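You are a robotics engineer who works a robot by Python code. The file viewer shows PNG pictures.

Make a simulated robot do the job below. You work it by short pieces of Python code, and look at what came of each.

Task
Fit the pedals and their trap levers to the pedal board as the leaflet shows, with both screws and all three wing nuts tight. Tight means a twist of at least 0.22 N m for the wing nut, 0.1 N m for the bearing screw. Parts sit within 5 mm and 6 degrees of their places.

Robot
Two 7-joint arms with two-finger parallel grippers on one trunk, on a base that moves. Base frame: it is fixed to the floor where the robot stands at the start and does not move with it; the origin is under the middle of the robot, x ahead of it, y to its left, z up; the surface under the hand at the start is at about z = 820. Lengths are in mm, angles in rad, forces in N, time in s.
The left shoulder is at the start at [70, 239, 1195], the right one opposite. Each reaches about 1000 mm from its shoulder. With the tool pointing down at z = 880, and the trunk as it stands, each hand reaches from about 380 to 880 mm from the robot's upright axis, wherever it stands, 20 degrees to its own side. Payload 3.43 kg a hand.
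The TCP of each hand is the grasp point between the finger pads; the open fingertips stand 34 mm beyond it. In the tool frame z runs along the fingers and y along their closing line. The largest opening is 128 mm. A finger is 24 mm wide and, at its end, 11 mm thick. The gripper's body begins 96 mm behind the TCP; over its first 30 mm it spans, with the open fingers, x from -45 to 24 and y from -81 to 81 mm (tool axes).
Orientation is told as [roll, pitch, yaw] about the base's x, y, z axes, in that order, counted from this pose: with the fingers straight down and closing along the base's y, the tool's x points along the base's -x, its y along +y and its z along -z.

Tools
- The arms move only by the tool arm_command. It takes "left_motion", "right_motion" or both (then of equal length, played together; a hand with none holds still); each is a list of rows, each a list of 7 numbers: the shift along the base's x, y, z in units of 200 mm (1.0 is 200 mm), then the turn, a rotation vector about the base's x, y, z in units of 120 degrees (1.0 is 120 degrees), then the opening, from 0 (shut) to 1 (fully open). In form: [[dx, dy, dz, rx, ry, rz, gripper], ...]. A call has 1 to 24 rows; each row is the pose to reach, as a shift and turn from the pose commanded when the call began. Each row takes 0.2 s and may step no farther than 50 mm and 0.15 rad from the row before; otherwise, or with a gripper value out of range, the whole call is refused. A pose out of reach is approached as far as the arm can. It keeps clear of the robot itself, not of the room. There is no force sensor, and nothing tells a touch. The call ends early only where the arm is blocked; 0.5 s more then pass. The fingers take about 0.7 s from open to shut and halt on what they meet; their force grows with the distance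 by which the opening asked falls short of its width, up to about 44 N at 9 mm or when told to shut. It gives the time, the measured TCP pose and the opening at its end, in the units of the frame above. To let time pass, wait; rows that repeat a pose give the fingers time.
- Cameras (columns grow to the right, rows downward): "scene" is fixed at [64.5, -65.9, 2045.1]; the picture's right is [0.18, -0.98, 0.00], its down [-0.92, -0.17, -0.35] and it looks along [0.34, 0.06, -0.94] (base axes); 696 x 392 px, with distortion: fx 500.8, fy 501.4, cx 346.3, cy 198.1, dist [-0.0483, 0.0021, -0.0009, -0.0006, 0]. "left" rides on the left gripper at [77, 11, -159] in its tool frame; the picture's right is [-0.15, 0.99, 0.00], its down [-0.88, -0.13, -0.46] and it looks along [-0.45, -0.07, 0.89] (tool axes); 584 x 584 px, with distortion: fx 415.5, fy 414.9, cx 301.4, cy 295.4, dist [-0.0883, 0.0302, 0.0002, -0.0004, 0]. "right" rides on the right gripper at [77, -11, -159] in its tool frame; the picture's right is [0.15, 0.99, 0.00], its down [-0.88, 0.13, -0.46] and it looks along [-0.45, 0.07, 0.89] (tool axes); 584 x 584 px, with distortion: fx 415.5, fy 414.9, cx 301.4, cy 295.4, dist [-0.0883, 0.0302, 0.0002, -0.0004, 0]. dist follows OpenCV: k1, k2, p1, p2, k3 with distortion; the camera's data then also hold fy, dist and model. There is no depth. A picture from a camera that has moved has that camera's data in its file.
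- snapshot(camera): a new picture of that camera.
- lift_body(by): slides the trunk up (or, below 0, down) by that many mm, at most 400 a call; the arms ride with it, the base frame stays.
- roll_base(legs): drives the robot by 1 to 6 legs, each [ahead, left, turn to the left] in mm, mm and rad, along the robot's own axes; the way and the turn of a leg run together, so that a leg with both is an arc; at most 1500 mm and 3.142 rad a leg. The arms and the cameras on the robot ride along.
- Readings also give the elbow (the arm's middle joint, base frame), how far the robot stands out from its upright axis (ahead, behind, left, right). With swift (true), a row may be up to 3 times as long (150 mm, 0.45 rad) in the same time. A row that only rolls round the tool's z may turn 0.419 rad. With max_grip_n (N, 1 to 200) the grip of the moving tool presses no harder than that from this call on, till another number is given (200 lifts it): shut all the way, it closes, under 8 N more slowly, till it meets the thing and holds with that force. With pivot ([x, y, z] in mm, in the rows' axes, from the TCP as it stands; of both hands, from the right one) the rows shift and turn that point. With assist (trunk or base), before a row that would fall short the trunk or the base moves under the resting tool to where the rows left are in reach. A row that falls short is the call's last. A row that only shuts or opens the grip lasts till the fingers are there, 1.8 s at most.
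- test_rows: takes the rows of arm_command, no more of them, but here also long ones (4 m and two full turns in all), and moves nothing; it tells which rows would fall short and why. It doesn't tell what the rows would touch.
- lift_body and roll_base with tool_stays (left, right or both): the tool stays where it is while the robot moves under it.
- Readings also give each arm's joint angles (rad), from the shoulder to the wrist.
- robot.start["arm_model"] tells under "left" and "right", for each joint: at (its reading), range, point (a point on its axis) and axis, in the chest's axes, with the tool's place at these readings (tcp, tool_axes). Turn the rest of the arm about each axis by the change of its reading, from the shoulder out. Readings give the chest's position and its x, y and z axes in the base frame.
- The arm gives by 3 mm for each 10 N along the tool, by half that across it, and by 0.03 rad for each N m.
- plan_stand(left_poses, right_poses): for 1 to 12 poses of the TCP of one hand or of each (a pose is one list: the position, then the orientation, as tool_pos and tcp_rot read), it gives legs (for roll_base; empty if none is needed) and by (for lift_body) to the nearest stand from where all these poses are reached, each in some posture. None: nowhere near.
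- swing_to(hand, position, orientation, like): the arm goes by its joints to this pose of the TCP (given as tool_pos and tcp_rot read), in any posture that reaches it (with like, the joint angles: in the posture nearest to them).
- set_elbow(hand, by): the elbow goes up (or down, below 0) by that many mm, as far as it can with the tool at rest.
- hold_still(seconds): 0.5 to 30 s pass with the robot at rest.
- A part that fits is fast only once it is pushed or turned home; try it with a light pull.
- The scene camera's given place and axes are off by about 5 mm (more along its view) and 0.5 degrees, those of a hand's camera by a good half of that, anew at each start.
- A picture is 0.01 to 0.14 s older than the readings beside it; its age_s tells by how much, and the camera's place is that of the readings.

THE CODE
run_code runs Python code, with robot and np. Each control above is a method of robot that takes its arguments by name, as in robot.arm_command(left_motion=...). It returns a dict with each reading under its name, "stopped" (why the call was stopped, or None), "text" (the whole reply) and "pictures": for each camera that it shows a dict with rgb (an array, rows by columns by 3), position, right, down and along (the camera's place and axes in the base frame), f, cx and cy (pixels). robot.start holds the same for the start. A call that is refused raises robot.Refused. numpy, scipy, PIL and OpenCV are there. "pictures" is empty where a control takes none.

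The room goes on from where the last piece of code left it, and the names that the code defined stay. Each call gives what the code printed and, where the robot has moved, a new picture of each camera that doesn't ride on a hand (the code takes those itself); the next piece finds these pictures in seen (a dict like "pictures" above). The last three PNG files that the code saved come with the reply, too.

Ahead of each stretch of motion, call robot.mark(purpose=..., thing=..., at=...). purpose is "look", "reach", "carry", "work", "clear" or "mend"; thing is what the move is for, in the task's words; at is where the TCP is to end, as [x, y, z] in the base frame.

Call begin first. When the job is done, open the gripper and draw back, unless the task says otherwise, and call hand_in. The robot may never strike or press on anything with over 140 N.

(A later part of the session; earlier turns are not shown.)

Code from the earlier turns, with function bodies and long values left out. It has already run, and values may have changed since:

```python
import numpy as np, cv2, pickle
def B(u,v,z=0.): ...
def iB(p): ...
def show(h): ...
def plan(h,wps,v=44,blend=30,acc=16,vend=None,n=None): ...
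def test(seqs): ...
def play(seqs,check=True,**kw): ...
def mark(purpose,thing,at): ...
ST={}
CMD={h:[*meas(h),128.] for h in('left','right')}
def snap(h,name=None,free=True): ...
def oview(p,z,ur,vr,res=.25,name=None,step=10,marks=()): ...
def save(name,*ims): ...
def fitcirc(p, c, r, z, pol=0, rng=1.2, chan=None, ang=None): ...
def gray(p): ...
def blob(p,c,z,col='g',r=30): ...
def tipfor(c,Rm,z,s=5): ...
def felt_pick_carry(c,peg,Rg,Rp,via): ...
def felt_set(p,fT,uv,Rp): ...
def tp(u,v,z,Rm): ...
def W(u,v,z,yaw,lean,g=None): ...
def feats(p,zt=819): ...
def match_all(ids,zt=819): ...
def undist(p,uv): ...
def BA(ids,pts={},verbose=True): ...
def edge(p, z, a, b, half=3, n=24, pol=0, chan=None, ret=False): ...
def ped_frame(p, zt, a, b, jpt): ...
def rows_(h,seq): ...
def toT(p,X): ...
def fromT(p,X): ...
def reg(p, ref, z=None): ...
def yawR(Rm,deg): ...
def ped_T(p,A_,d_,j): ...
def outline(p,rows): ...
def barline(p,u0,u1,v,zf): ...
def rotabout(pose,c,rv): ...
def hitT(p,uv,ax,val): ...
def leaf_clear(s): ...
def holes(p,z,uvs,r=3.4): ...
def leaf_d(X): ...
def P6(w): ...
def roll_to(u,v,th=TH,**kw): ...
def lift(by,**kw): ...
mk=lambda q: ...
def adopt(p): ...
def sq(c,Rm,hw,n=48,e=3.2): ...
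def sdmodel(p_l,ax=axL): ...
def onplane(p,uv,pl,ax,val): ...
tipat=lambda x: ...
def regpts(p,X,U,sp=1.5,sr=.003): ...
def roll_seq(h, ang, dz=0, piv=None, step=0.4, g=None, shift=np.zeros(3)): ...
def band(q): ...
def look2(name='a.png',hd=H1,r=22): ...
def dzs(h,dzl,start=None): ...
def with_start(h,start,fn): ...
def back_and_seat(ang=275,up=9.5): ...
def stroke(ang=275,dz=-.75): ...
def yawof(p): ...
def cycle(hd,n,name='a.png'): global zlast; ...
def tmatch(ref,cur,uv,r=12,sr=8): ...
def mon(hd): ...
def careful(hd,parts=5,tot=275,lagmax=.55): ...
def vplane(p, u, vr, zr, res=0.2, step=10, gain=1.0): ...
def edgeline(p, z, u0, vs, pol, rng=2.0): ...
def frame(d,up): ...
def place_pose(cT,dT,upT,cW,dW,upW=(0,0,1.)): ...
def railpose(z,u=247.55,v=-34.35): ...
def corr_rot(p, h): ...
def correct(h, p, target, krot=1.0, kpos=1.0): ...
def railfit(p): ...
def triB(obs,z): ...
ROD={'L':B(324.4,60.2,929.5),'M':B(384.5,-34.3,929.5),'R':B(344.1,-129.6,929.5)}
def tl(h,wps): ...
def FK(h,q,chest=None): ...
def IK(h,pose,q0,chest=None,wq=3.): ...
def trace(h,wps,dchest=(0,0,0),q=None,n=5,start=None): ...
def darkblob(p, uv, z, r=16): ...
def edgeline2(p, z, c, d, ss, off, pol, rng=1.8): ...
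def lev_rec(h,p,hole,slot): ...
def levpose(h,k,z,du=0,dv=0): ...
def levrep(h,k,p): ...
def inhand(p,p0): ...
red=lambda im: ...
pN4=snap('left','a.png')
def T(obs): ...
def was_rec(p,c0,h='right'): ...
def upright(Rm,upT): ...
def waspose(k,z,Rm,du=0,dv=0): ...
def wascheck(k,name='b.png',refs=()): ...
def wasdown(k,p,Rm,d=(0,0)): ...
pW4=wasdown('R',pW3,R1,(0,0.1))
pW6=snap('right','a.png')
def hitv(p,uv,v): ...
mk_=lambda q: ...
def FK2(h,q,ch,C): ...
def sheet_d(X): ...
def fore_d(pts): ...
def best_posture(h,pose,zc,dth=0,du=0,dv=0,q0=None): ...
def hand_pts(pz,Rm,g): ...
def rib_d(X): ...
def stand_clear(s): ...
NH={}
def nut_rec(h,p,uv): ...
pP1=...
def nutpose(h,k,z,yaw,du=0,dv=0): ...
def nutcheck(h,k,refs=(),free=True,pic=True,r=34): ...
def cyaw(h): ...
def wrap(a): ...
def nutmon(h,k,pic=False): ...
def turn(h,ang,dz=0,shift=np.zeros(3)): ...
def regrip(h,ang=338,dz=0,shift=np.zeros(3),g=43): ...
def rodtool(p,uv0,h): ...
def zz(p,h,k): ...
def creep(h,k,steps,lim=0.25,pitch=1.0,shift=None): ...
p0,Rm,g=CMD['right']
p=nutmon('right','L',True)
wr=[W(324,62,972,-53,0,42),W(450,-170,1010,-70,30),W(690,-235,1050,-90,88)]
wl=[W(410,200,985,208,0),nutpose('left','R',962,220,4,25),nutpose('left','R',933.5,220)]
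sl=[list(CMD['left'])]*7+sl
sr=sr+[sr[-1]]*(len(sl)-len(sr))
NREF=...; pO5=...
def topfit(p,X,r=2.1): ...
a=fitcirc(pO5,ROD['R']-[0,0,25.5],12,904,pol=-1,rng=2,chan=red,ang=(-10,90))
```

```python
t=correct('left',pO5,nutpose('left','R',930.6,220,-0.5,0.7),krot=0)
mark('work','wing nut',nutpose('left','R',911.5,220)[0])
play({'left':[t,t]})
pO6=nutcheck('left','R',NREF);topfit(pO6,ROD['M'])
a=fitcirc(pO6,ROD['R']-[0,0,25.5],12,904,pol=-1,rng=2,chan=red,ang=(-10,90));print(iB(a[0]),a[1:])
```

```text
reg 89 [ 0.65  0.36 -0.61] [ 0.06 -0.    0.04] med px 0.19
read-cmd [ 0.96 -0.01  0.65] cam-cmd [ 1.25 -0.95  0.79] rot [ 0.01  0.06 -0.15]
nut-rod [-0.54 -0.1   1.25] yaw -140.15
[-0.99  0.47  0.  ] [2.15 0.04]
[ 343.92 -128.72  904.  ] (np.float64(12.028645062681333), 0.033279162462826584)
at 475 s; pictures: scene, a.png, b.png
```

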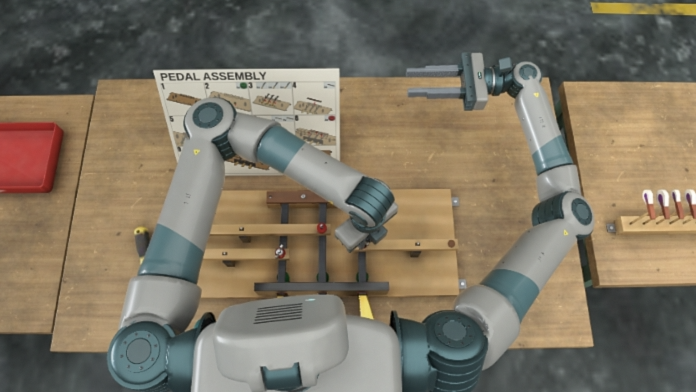

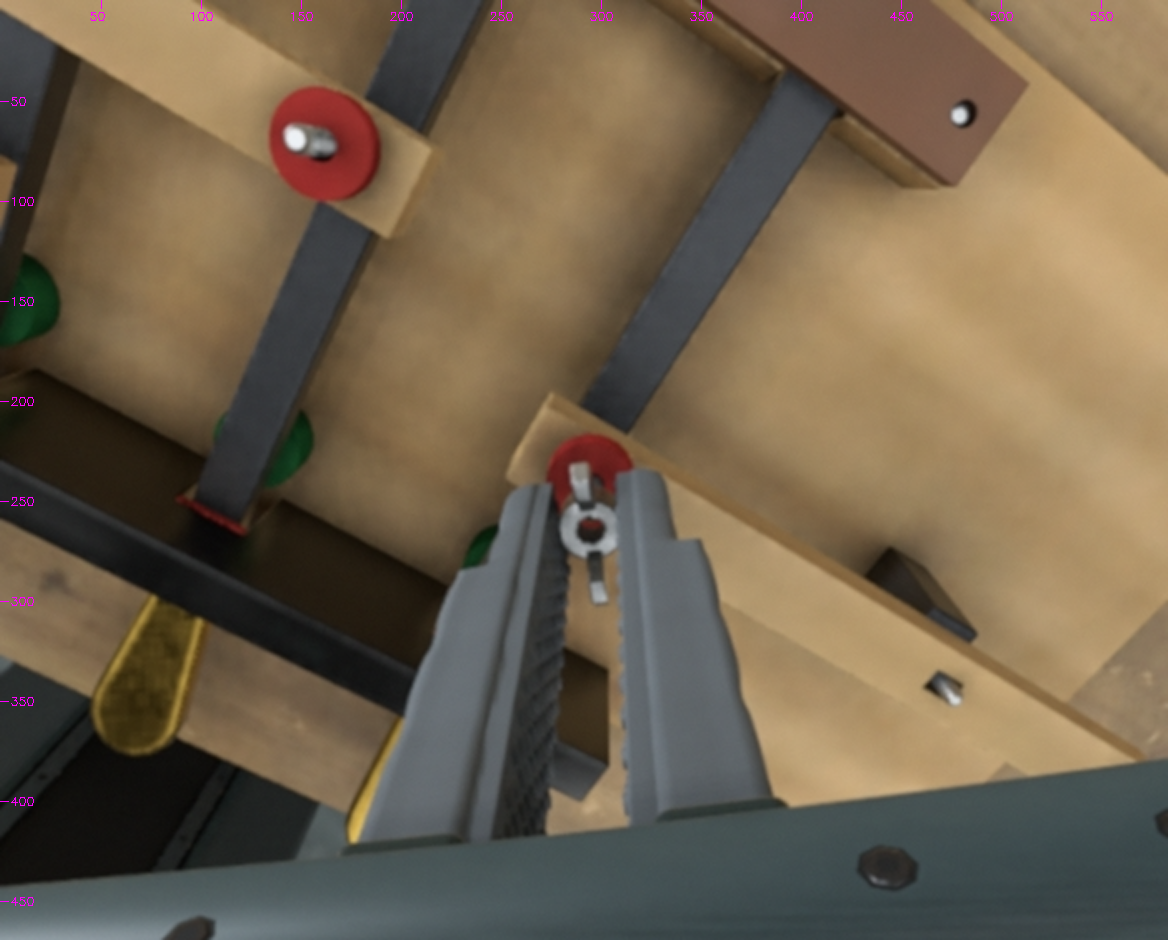

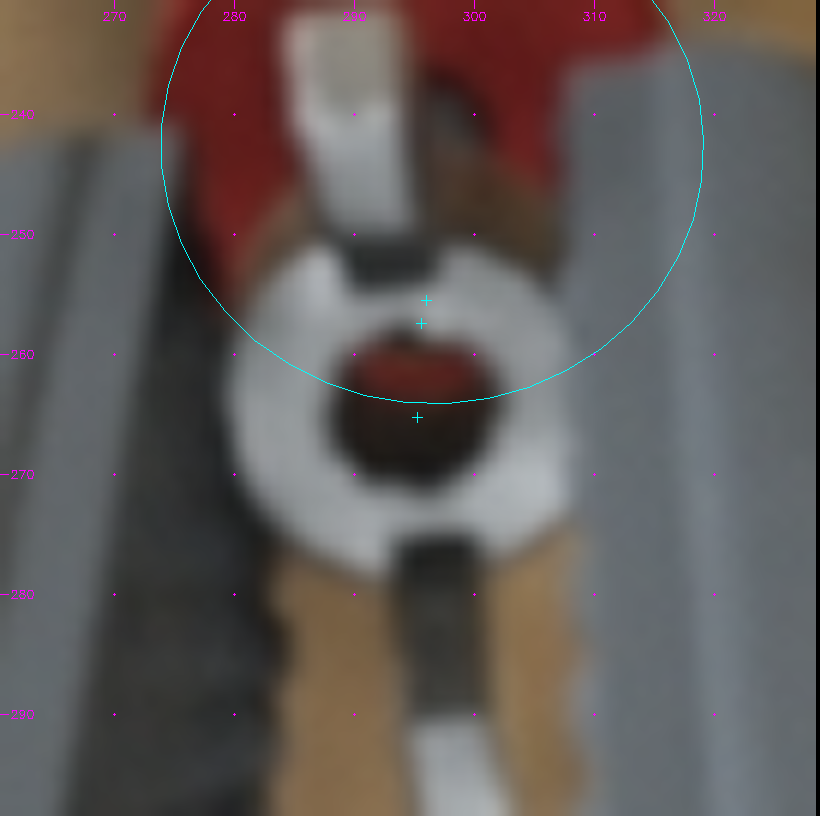

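```python
p0,Rm,g=CMD['left'];t=[p0+B(0.4,1.05,-0.3),Rm,g]
play({'left':[t]+dzs('left',[-1.5,-4.5],start=t)})
pO7=nutcheck('left','R',NREF,free=False);print(iB(pO7['tp']-CMD['left'][0]))
```

```text
reg 84 [0.84 0.8  0.06] [ 0.08 -0.02  0.05] med px 0.24
read-cmd [ 0.41 -1.36 -0.43] cam-cmd [-0.58 -2.35 -1.24] rot [ 0.04  0.02 -0.09]
nut-rod [-0.01 -0.45 -3.72] yaw -140.09
[ 0.75 -1.06 -0.78]
at 477 s; pictures: scene, a.png, b.png
```

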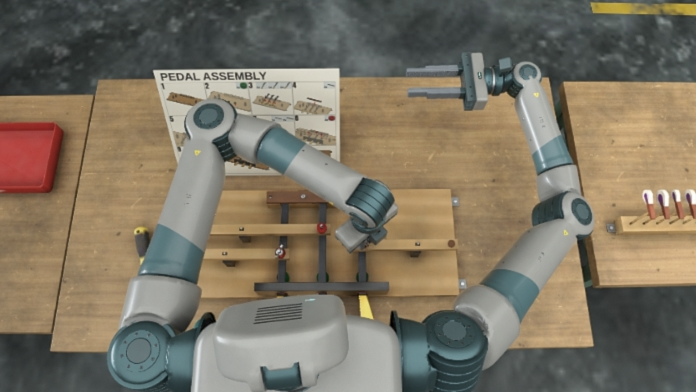

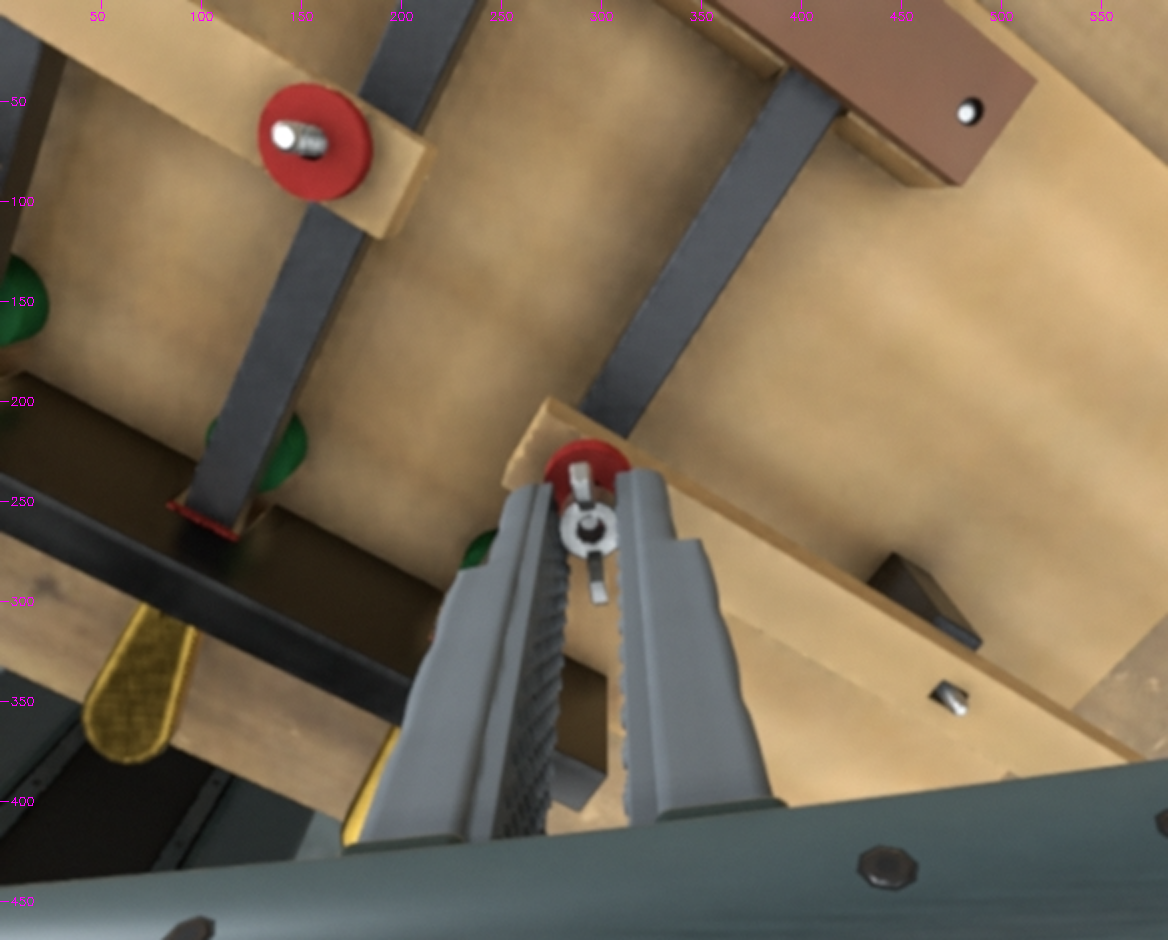

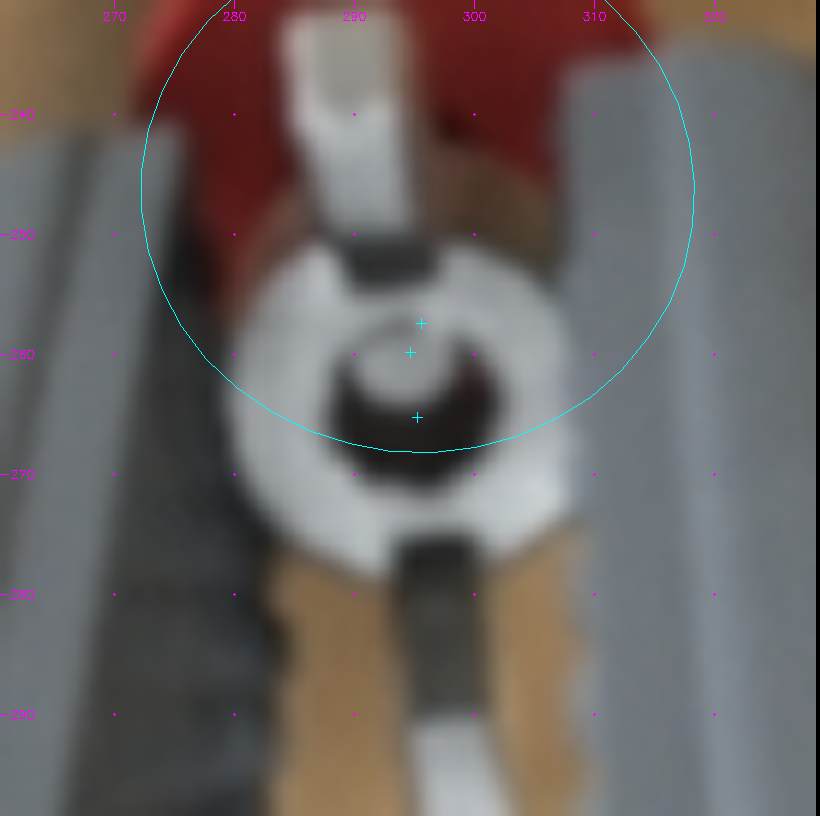

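```python
play({'left':dzs('left',[-3,-8,-11.5,-13.5],start=[CMD['left'][0]+B(-.2,.3,0),CMD['left'][1],CMD['left'][2]])})
p=nutmon('left','R',True);zz(p,'left','R');print(ST["left joints allow a turn about the tool's z of"])
zc=fromT(p,NH['left']['c'])[2]-929.5
if -16<zc<-12.5:
    j7=ST['left_joint angles'][6];ang=np.degrees(j7+2.93);print(ang)
    turn('left',ang,0.3);p=nutmon('left','R',True);zz(p,'left','R');print(ST["left joints allow a turn about the tool's z of"]);TOT=ang
```

```text
reg 61 [1.99 0.91 1.44] [-0.02 -0.07  0.11] med px 0.2
nut-rod [  0.66   0.44 -11.83] dev [ 1.49 -0.38  4.61] cmd yaw -140.0 lag -0.07 read lag -0.24 w 13.5 j7 2.869
[5.76, -0.175]
at 478 s; pictures: scene, a.png, b.png
```

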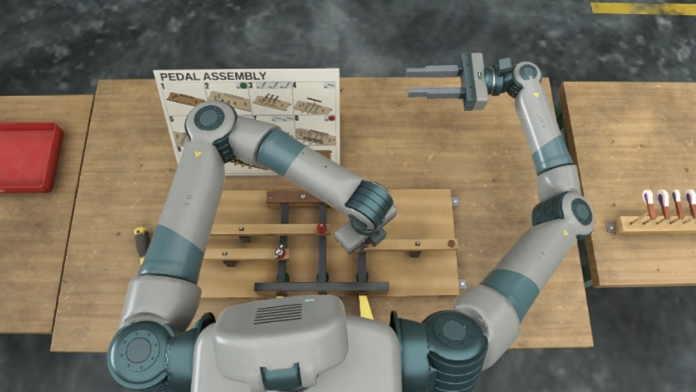

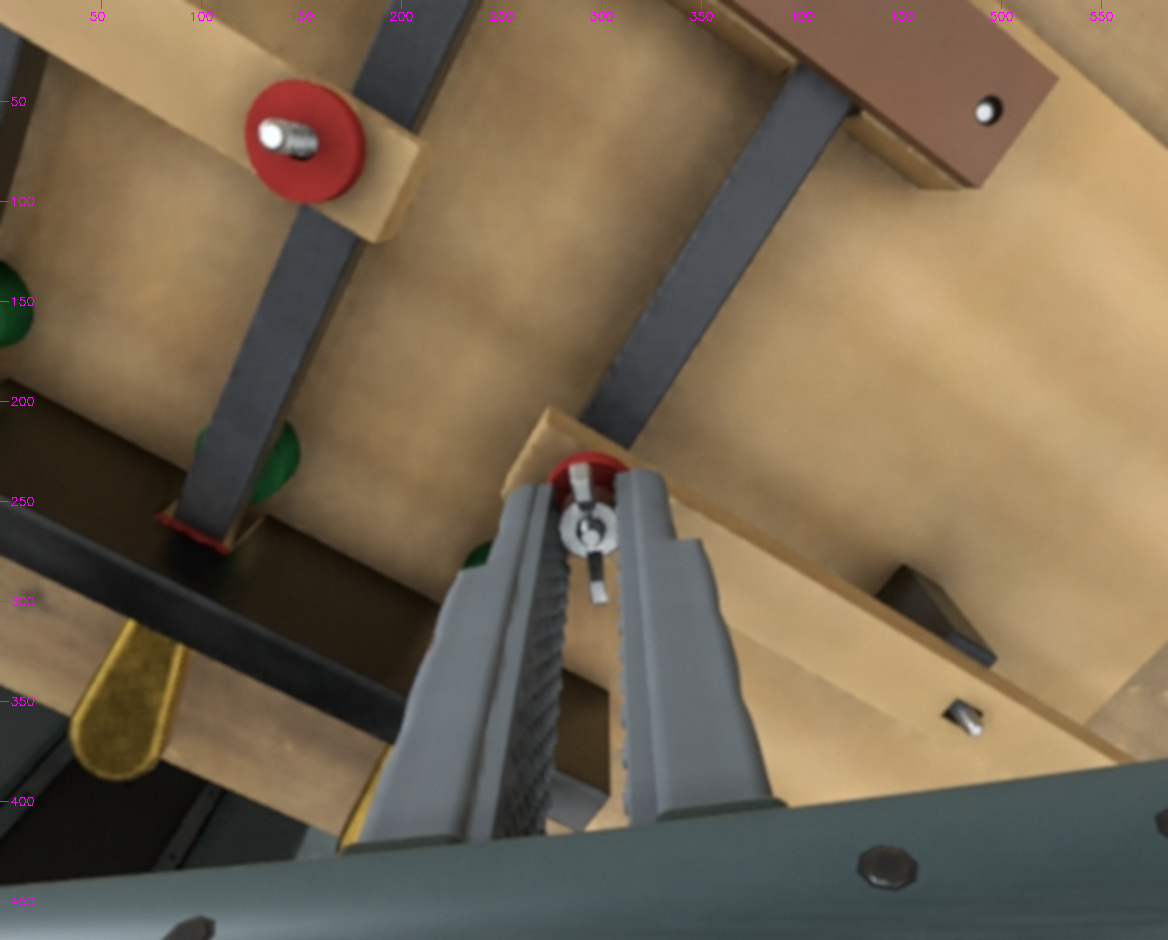

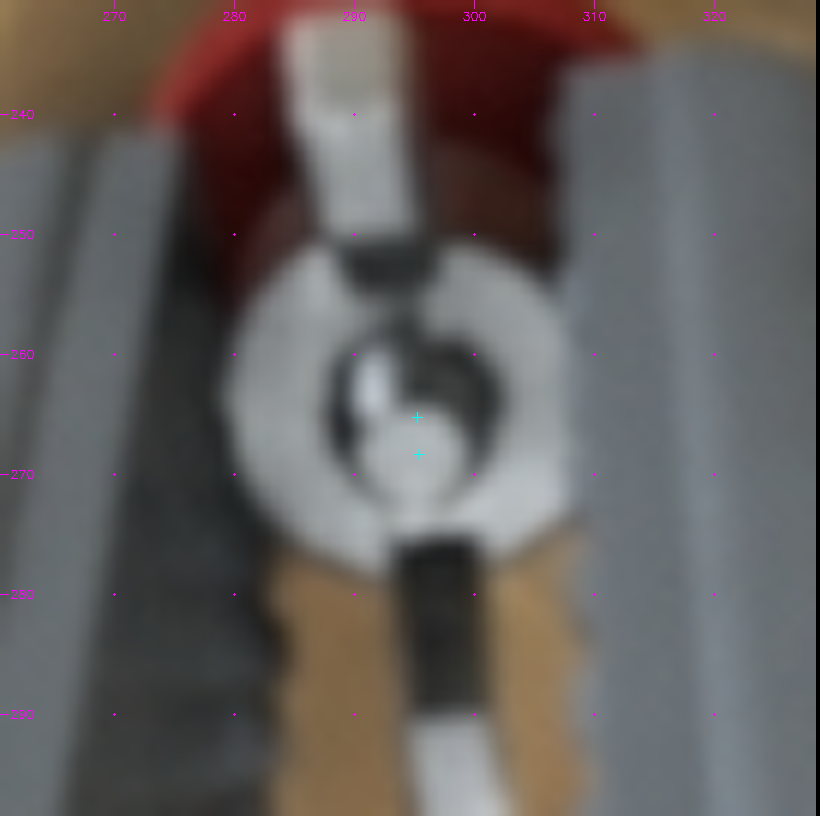

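```python
j7=ST['left_joint angles'][6];ang=np.degrees(j7+2.92);print(ang)
turn('left',ang,0.3);TOT=ang
p=nutmon('left','R',True);zz(p,'left','R');print(ST["left joints allow a turn about the tool's z of"]);t=rodtool(p,(295.2,269.3),'left')
```

```text
331.68526760123353
reg 72 [0.33 0.85 0.73] [ 0.01 -0.02 -0.03] med px 0.26
nut-rod [ -1.07  -0.14 -14.44] dev [-0.12 -0.77  1.7 ] cmd yaw -111.7 lag -0.06 read lag -0.08 w 13.5 j7 -2.913
[0.0, -5.934]
rod top in tool [ 0.02 -0.32 25.03] world [ 342.92 -129.58  929.5 ] [1.94 0.09]
at 482 s; pictures: scene, a.png, b.png
```

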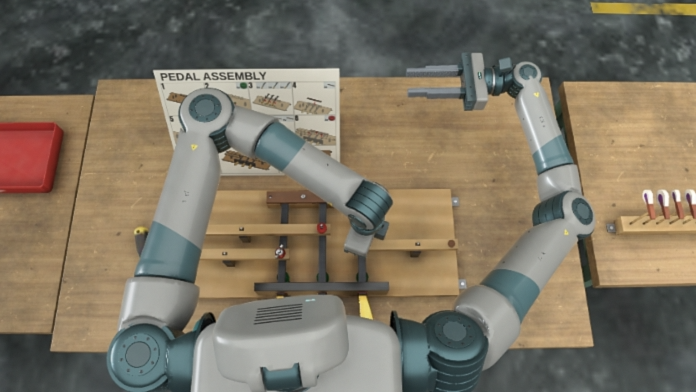

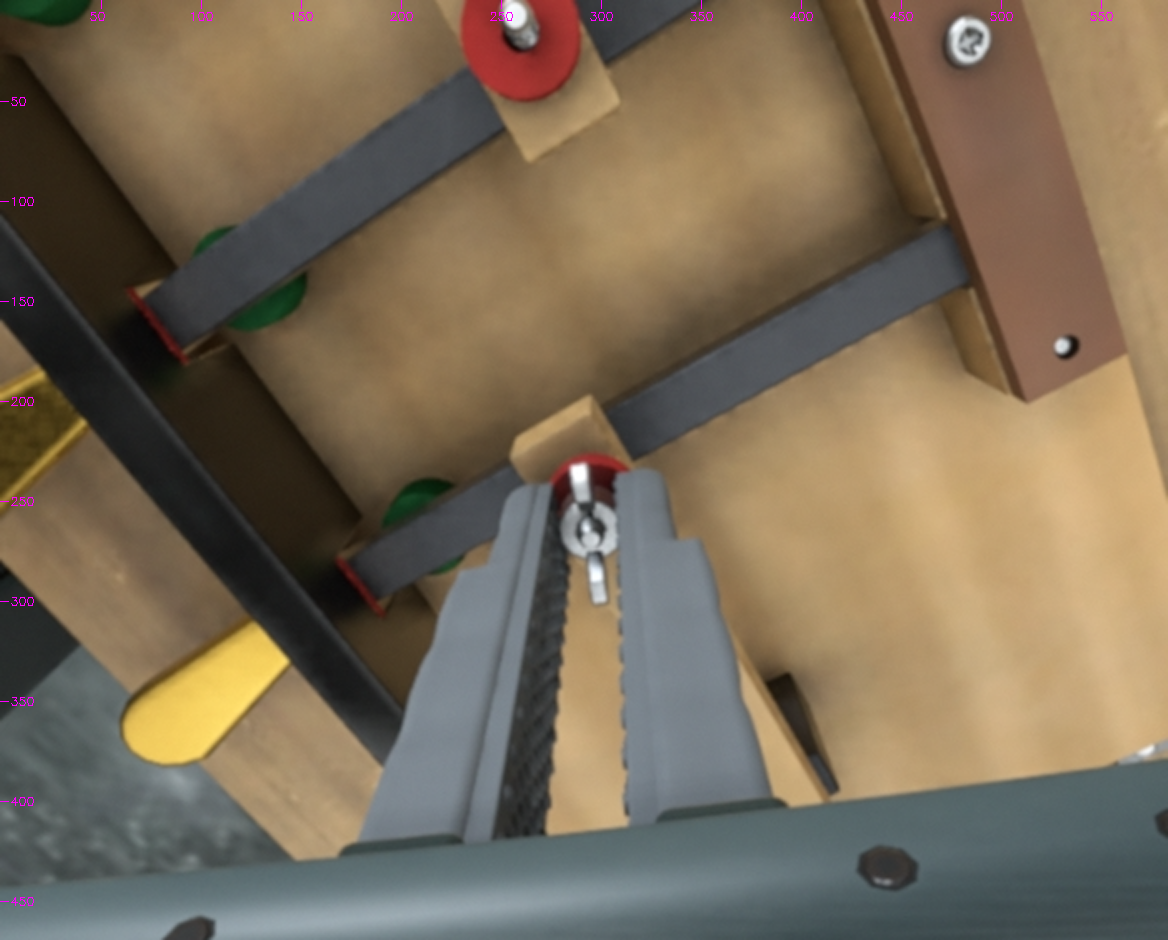

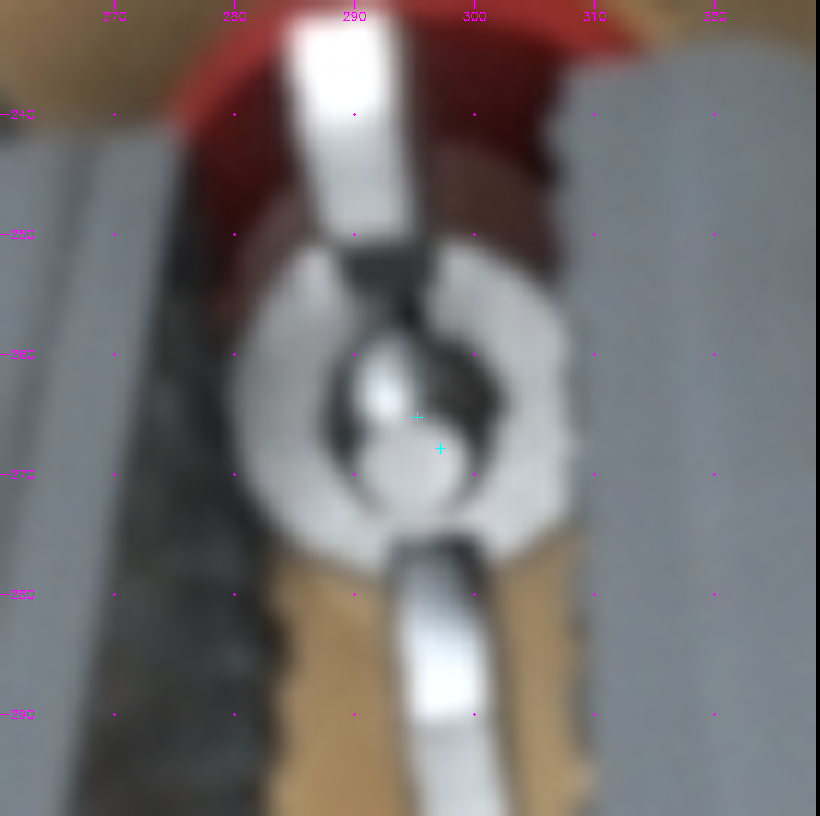

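```python
def cyc(h,k,uv,dz0,steps,ang=334,sh=np.zeros(3),lim=.45):
    regrip(h,ang,dz0,sh);p=nutmon(h,k);t=rodtool(p,uv,h)
    if ST[h+'_grip_width']>15.5 or np.hypot(*t[:2])>3: print('grip odd');zz(p,h,k);return p,False
    NH[h]['c'][:2]=np.clip(t[:2]*.8,-1.5,1.5)
    p=creep(h,k,steps,lim=lim);t=rodtool(p,(uv[0],uv[1]+.7),h);return p,wrap(yawof(p)-cyaw(h))<lim
p,ok=cyc('left','R',(295,270),0.3,[334],sh=B(0.2,0.4,0))
if ok: p,ok=cyc('left','R',(295,270.5),0.5,[334])
```

```text
reg 66 [1.27 0.59 0.13] [ 0.01 -0.01 -0.01] med px 0.19
nut-rod [  0.32   1.   -16.46] dev [ 0.93 -0.42 -0.61] cmd yaw -137.7 lag -0.01 read lag 0.03 w 12.6 j7 2.911
rod top in tool [ 0.57 -0.17 23.02] world [ 344.82 -128.26  929.5 ] [2.06 0.11]
reg 71 [ 0.35  0.4  -0.23] [ 0.01 -0.01 -0.07] med px 0.24
nut-rod [  0.18   1.45 -18.01] dev [ 0.59 -0.31 -1.25] cmd yaw -111.7 lag -0.15 read lag -0.13 w 12.6 j7 -2.916
rod top in tool [-1.18 -0.37 21.46] world [ 343.5  -129.65  929.5 ] [1.95 0.1 ]
reg 68 [3.18 0.43 2.49] [ 0.05  0.   -0.  ] med px 0.22
nut-rod [  2.69   1.4  -14.63] dev [ 2.89 -0.05  1.65] cmd yaw -137.7 lag 0.14 read lag 0.08 w 12.6 j7 2.909
rod top in tool [-2.37 -0.58 24.86] world [ 344.43 -129.75  929.5 ] [1.95 0.06]
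reg 70 [ 0.77  0.73 -0.4 ] [ 0.01  0.01 -0.02] med px 0.19
nut-rod [ -1.51   0.23 -18.1 ] dev [ 0.26 -0.23 -0.9 ] cmd yaw -111.7 lag -0.16 read lag -0.13 w 12.6 j7 -2.911
rod top in tool [-1.33 -0.33 21.38] world [ 342.76 -129.26  929.5 ] [1.99 0.09]
at 500 s; pictures: scene, b.png, a.png
```

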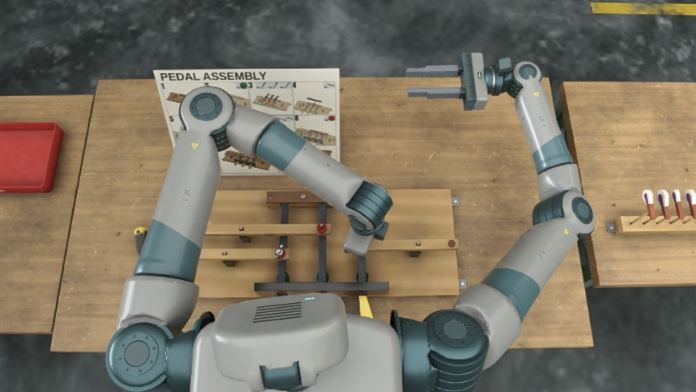

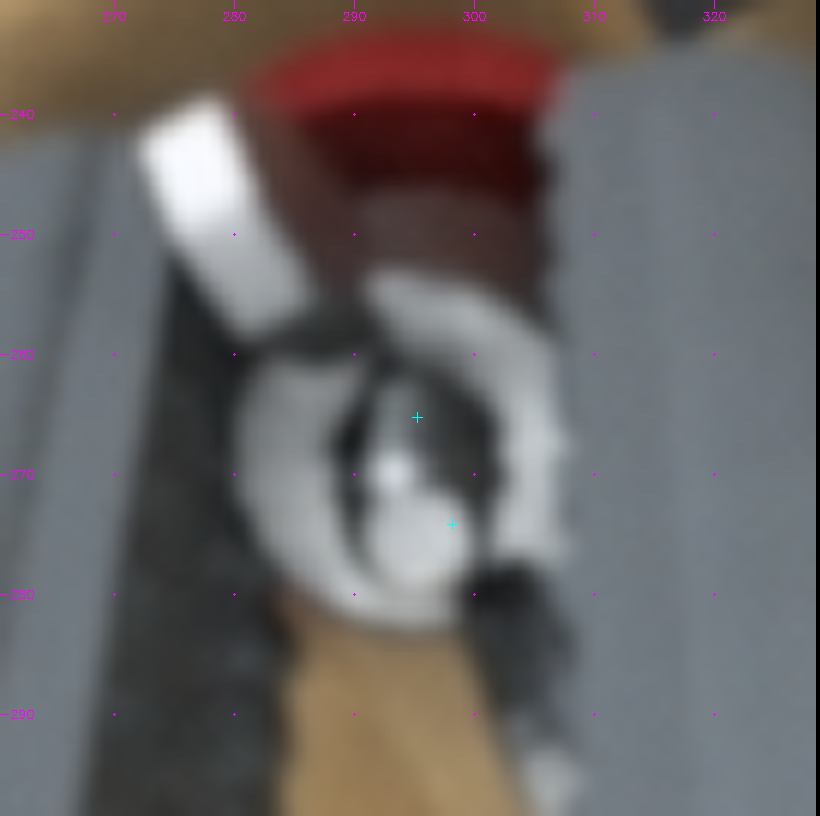

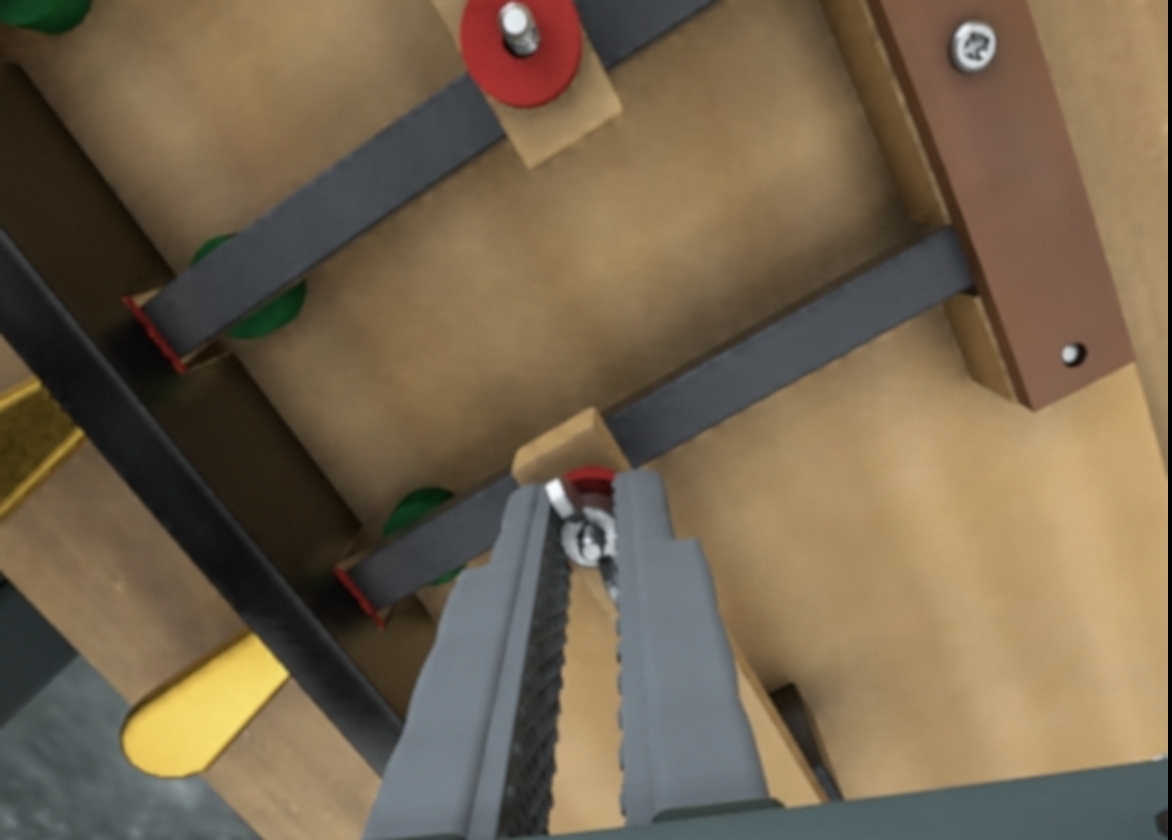

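```python
p,ok=cyc('left','R',(295.3,273),0.6,[200,134],sh=B(-0.4,-0.7,0),lim=.33)
```

```text
reg 62 [0.72 0.84 0.13] [ 0.05 -0.01  0.01] med px 0.2
nut-rod [ -2.59  -0.57 -17.1 ] dev [ 0.2  -0.91 -0.51] cmd yaw -137.7 lag -0.02 read lag -0.03 w 12.7 j7 2.909
rod top in tool [-0.04 -1.14 22.37] world [ 342.2  -128.69  929.5 ] [2.39 0.23]
reg 15 [-0.36 -0.89 -0.54] [0.   0.01 0.06] med px 0.15
nut-rod [  0.79  -0.5  -18.05] dev [ 2.37 -2.08 -0.9 ] cmd yaw 22.3 lag -0.05 read lag -0.06 w 12.7 j7 -0.572
reg 72 [0.18 1.08 0.36] [ 0.04 -0.01  0.01] med px 0.23
nut-rod [ -2.44   0.31 -18.72] dev [-0.44 -1.17 -1.2 ] cmd yaw -111.7 lag 0.14 read lag 0.1 w 12.7 j7 -2.908
rod top in tool [ 0.55 -1.12 20.75] world [ 341.75 -128.59  929.5 ] [2.47 0.11]
at 510 s; pictures: scene, b.png, a.png
```

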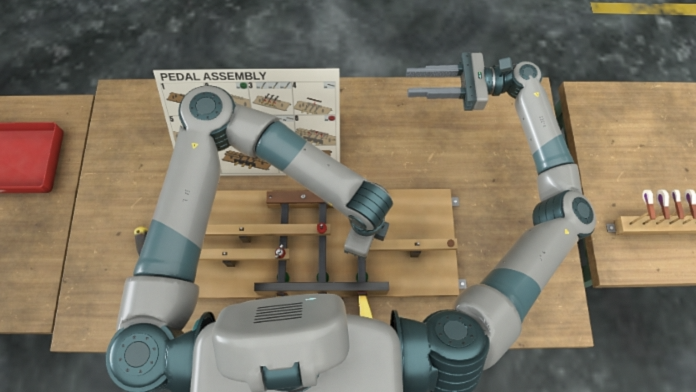

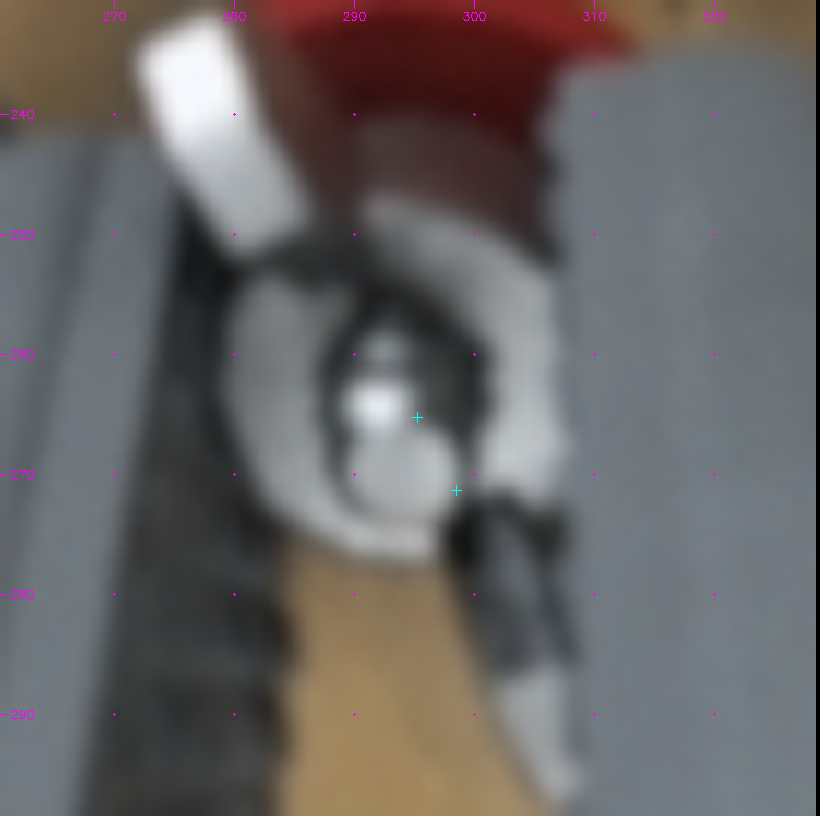

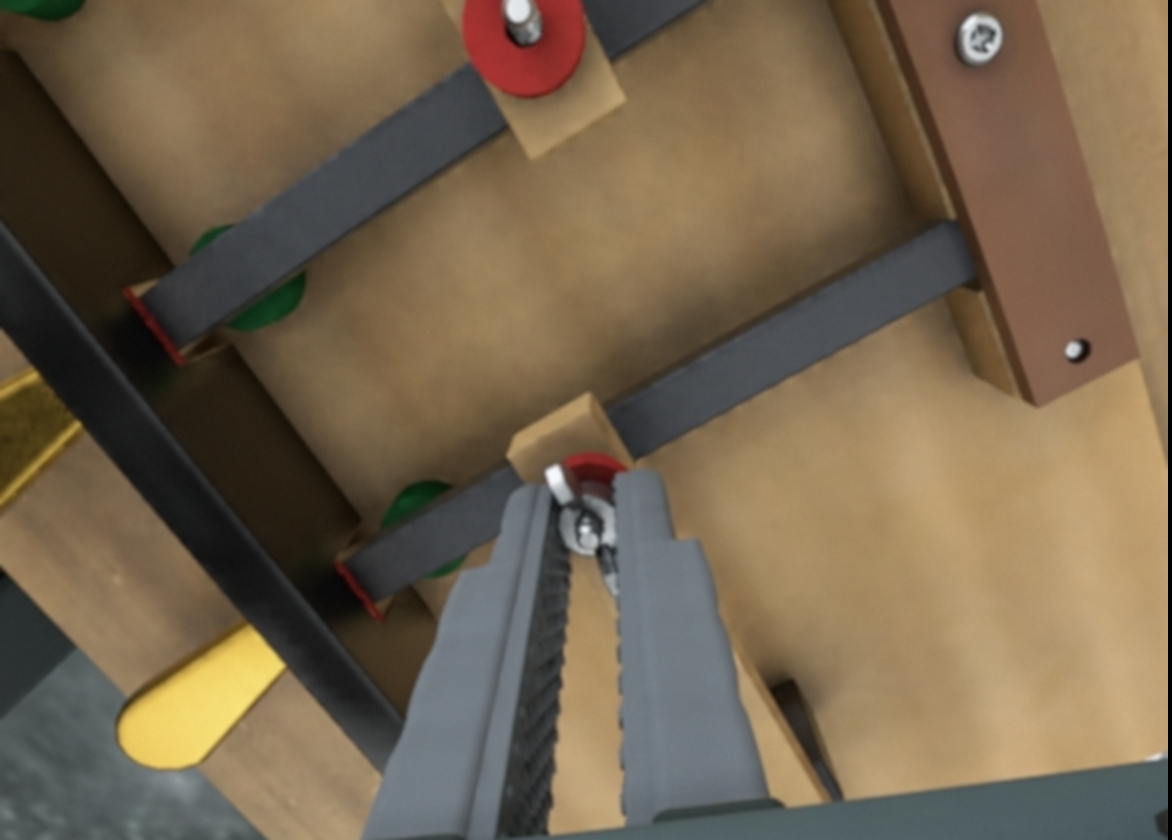

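```python
def regrip2(h,ang,dz,shift,force):
    p0,Rm,_=CMD[h];o=[p0,Rm,43]
    s=with_start(h,o,lambda:roll_seq(h,ang,dz,None,shift=shift));s=[o]+s+[s[-1]]+[[s[-1][0],s[-1][1],0]];play({h:s},max_grip_n=force)
regrip2('left',334,0.9,B(1.0,0,0),22)
p=nutmon('left','R');zz(p,'left','R');NH['left']['c'][:2]=[-0.2,-0.3]
def tighten(h,k,steps,lim=.95):
    w0=ST[h+'_grip_width']
    for a in steps:
        turn(h,a,-a/360);p=nutmon(h,k);lag=wrap(yawof(p)-cyaw(h))
        if lag>lim or ST[h+'_grip_width']>w0+1.0: break
    zz(p,h,k);save('a.png',cv2.resize(p['rgb'][:420],None,fx=2,fy=2,interpolation=cv2.INTER_CUBIC));return p
if ST['left_grip_width']<15.5: p=tighten('left','R',[70,35,22,18,18,18])
```

```text
reg 64 [1.03 0.11 0.1 ] [ 0.1   0.02 -0.  ] med px 0.25
nut-rod [ -0.41   1.54 -17.57] dev [ 0.21 -0.61 -0.95] cmd yaw -137.7 lag 0.17 read lag 0.08 w 13.5 j7 2.911
reg 102 [0.67 0.44 1.05] [ 0.04 -0.13  0.11] med px 0.18
nut-rod [ -0.45   1.12 -17.16] dev [-0.24 -0.53 -0.35] cmd yaw 152.3 lag 0.51 read lag 0.34 w 13.4 j7 1.698
reg 115 [ 0.15 -0.86  0.17] [-0.05 -0.11 -0.06] med px 0.24
nut-rod [ -0.15   0.69 -17.75] dev [ 0.1  -0.83 -0.83] cmd yaw 117.3 lag 0.39 read lag 0.45 w 13.5 j7 1.089
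reg 154 [-0.26  0.17 -0.04] [-0.14 -0.09 -0.01] med px 0.18
nut-rod [ -0.5    0.38 -17.9 ] dev [-0.32 -1.19 -0.92] cmd yaw 95.3 lag 0.52 read lag 0.51 w 13.6 j7 0.707
reg 153 [ 0.4  -0.83  0.64] [-0.07 -0.16  0.03] med px 0.24
nut-rod [ -0.48   0.25 -17.87] dev [-0.33 -1.36 -0.84] cmd yaw 77.3 lag 0.52 read lag 0.52 w 13.6 j7 0.393
reg 94 [-0.23 -0.74  0.64] [ 0.01 -0.01  0.13] med px 0.2
nut-rod [ -0.48   0.01 -17.85] dev [-0.23 -1.54 -0.78] cmd yaw 59.3 lag 0.88 read lag 0.7 w 13.6 j7 0.084
reg 53 [-0.19 -0.78  0.5 ] [-0.03 -0.03  0.08] med px 0.2
nut-rod [ -0.89   0.32 -17.94] dev [-0.59 -1.3  -0.81] cmd yaw 41.3 lag 2.11 read lag 1.97 w 19.8 j7 -0.208
at 523 s; pictures: scene, b.png, a.png
```

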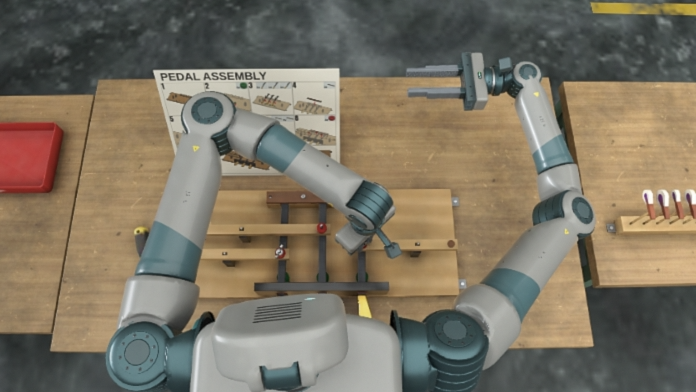

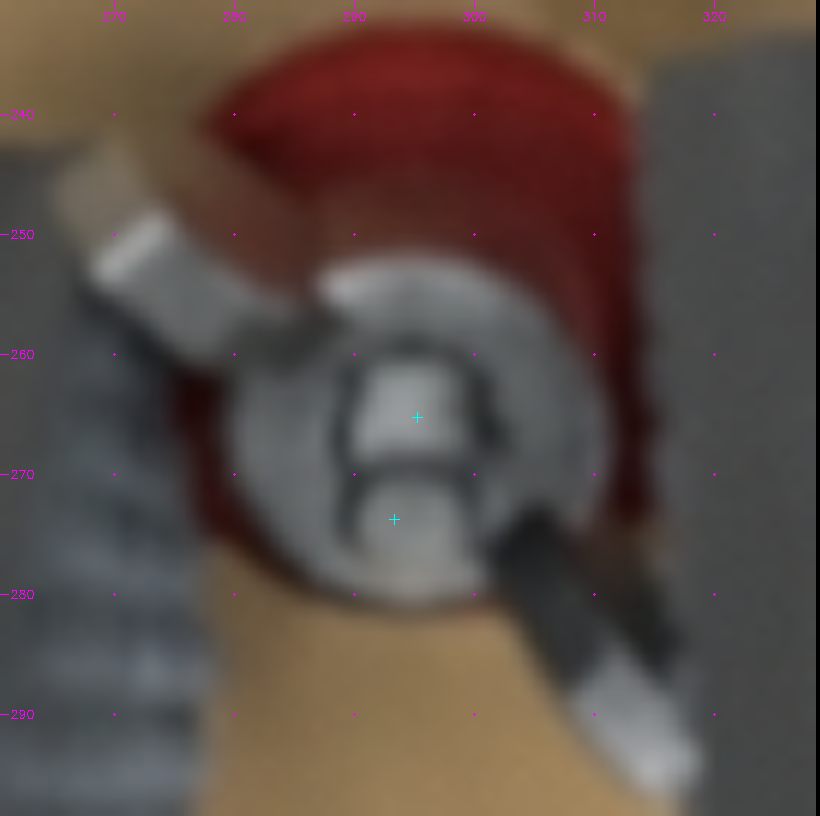

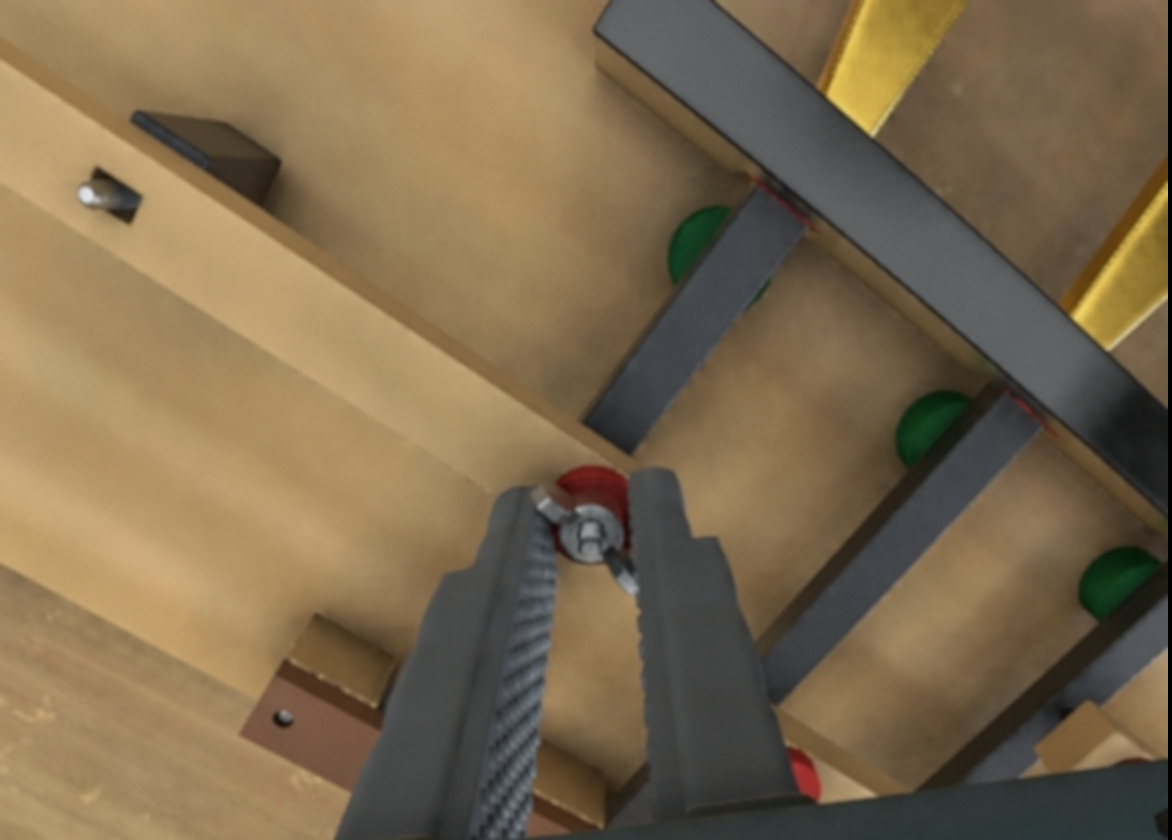

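```python
mark('clear','wing nut',W(344,-130,975,41,0)[0])
p0,Rm,g=CMD['left'];play({'left':[[p0,Rm,42]]},max_grip_n=200)
p=nutmon('left','R',True);zz(p,'left','R')
wl=[W(344,-130,972,42,0,42),W(480,10,1090,110,0,36),W(680,115,1135,170,0,32),W(797,137,1135,182,0,30),W(797,137,1000,182,0,30)]
sl=plan('left',wl,v=44,blend=28);print(len(sl),test({'left':sl}),stand_clear(sl));q=trace('left',wl)
print(np.array([iB(x[0]+34*x[1][:,2]) for x in sl]).round(0)[::2])
ch=np.array(ST['chest position']);print(fore_d(FK('left',q)[2]))
```

```text
reg 60 [-0.28 -1.79 -0.06] [0.03 0.1  0.02] med px 0.29
nut-rod [ -1.4    0.07 -18.19] dev [-1.   -1.57 -1.06] cmd yaw 41.3 lag 0.11 read lag -0.04 w 41.6 j7 -0.241
26 every row is in reach [222, 234, 227, 217, 209, 203, 197, 192, 186, 179, 171, 155, 137, 120, 103, 86, 69, 56, 49, 49, 62, 82, 77, 76, 71, 63]
   [ 344. -130.  972.] q [ 1.6  -0.06 -1.51  2.1  -1.52  1.6  -0.25] err 0.0 elb [ 504.  168. 1230.]
   [ 480.   10. 1090.] q [ 1.8   0.36 -1.42  1.99 -1.28  1.69  0.44] err 0.0 elb [ 480.  345. 1312.]
   [ 680.  115. 1135.] q [ 1.86  0.41 -1.54  1.35 -1.34  1.77  0.79] err 0.0 elb [ 467.  367. 1331.]
   [ 797.  137. 1135.] q [ 1.84  0.16 -1.6   0.63 -1.42  1.79  0.52] err 0.0 elb [ 492.  260. 1327.]
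   [ 797.  137. 1000.] q [ 1.67  0.25 -1.63  0.84 -1.47  1.61  0.63] err 0.0 elb [ 500.  299. 1255.]
[[ 344. -129.  933.]
 [ 360. -114.  986.]
 [ 389.  -83. 1011.]
 [ 419.  -53. 1037.]
 [ 448.  -23. 1063.]
 [ 479.    8. 1087.]
 [ 526.   34. 1100.]
 [ 575.   60. 1111.]
 [ 624.   86. 1122.]
 [ 675.  112. 1133.]
 [ 758.  130. 1135.]
 [ 797.  137. 1079.]
 [ 797.  137. 1011.]]
182.89134194717923
at 524 s; pictures: scene, a.png, b.png
```

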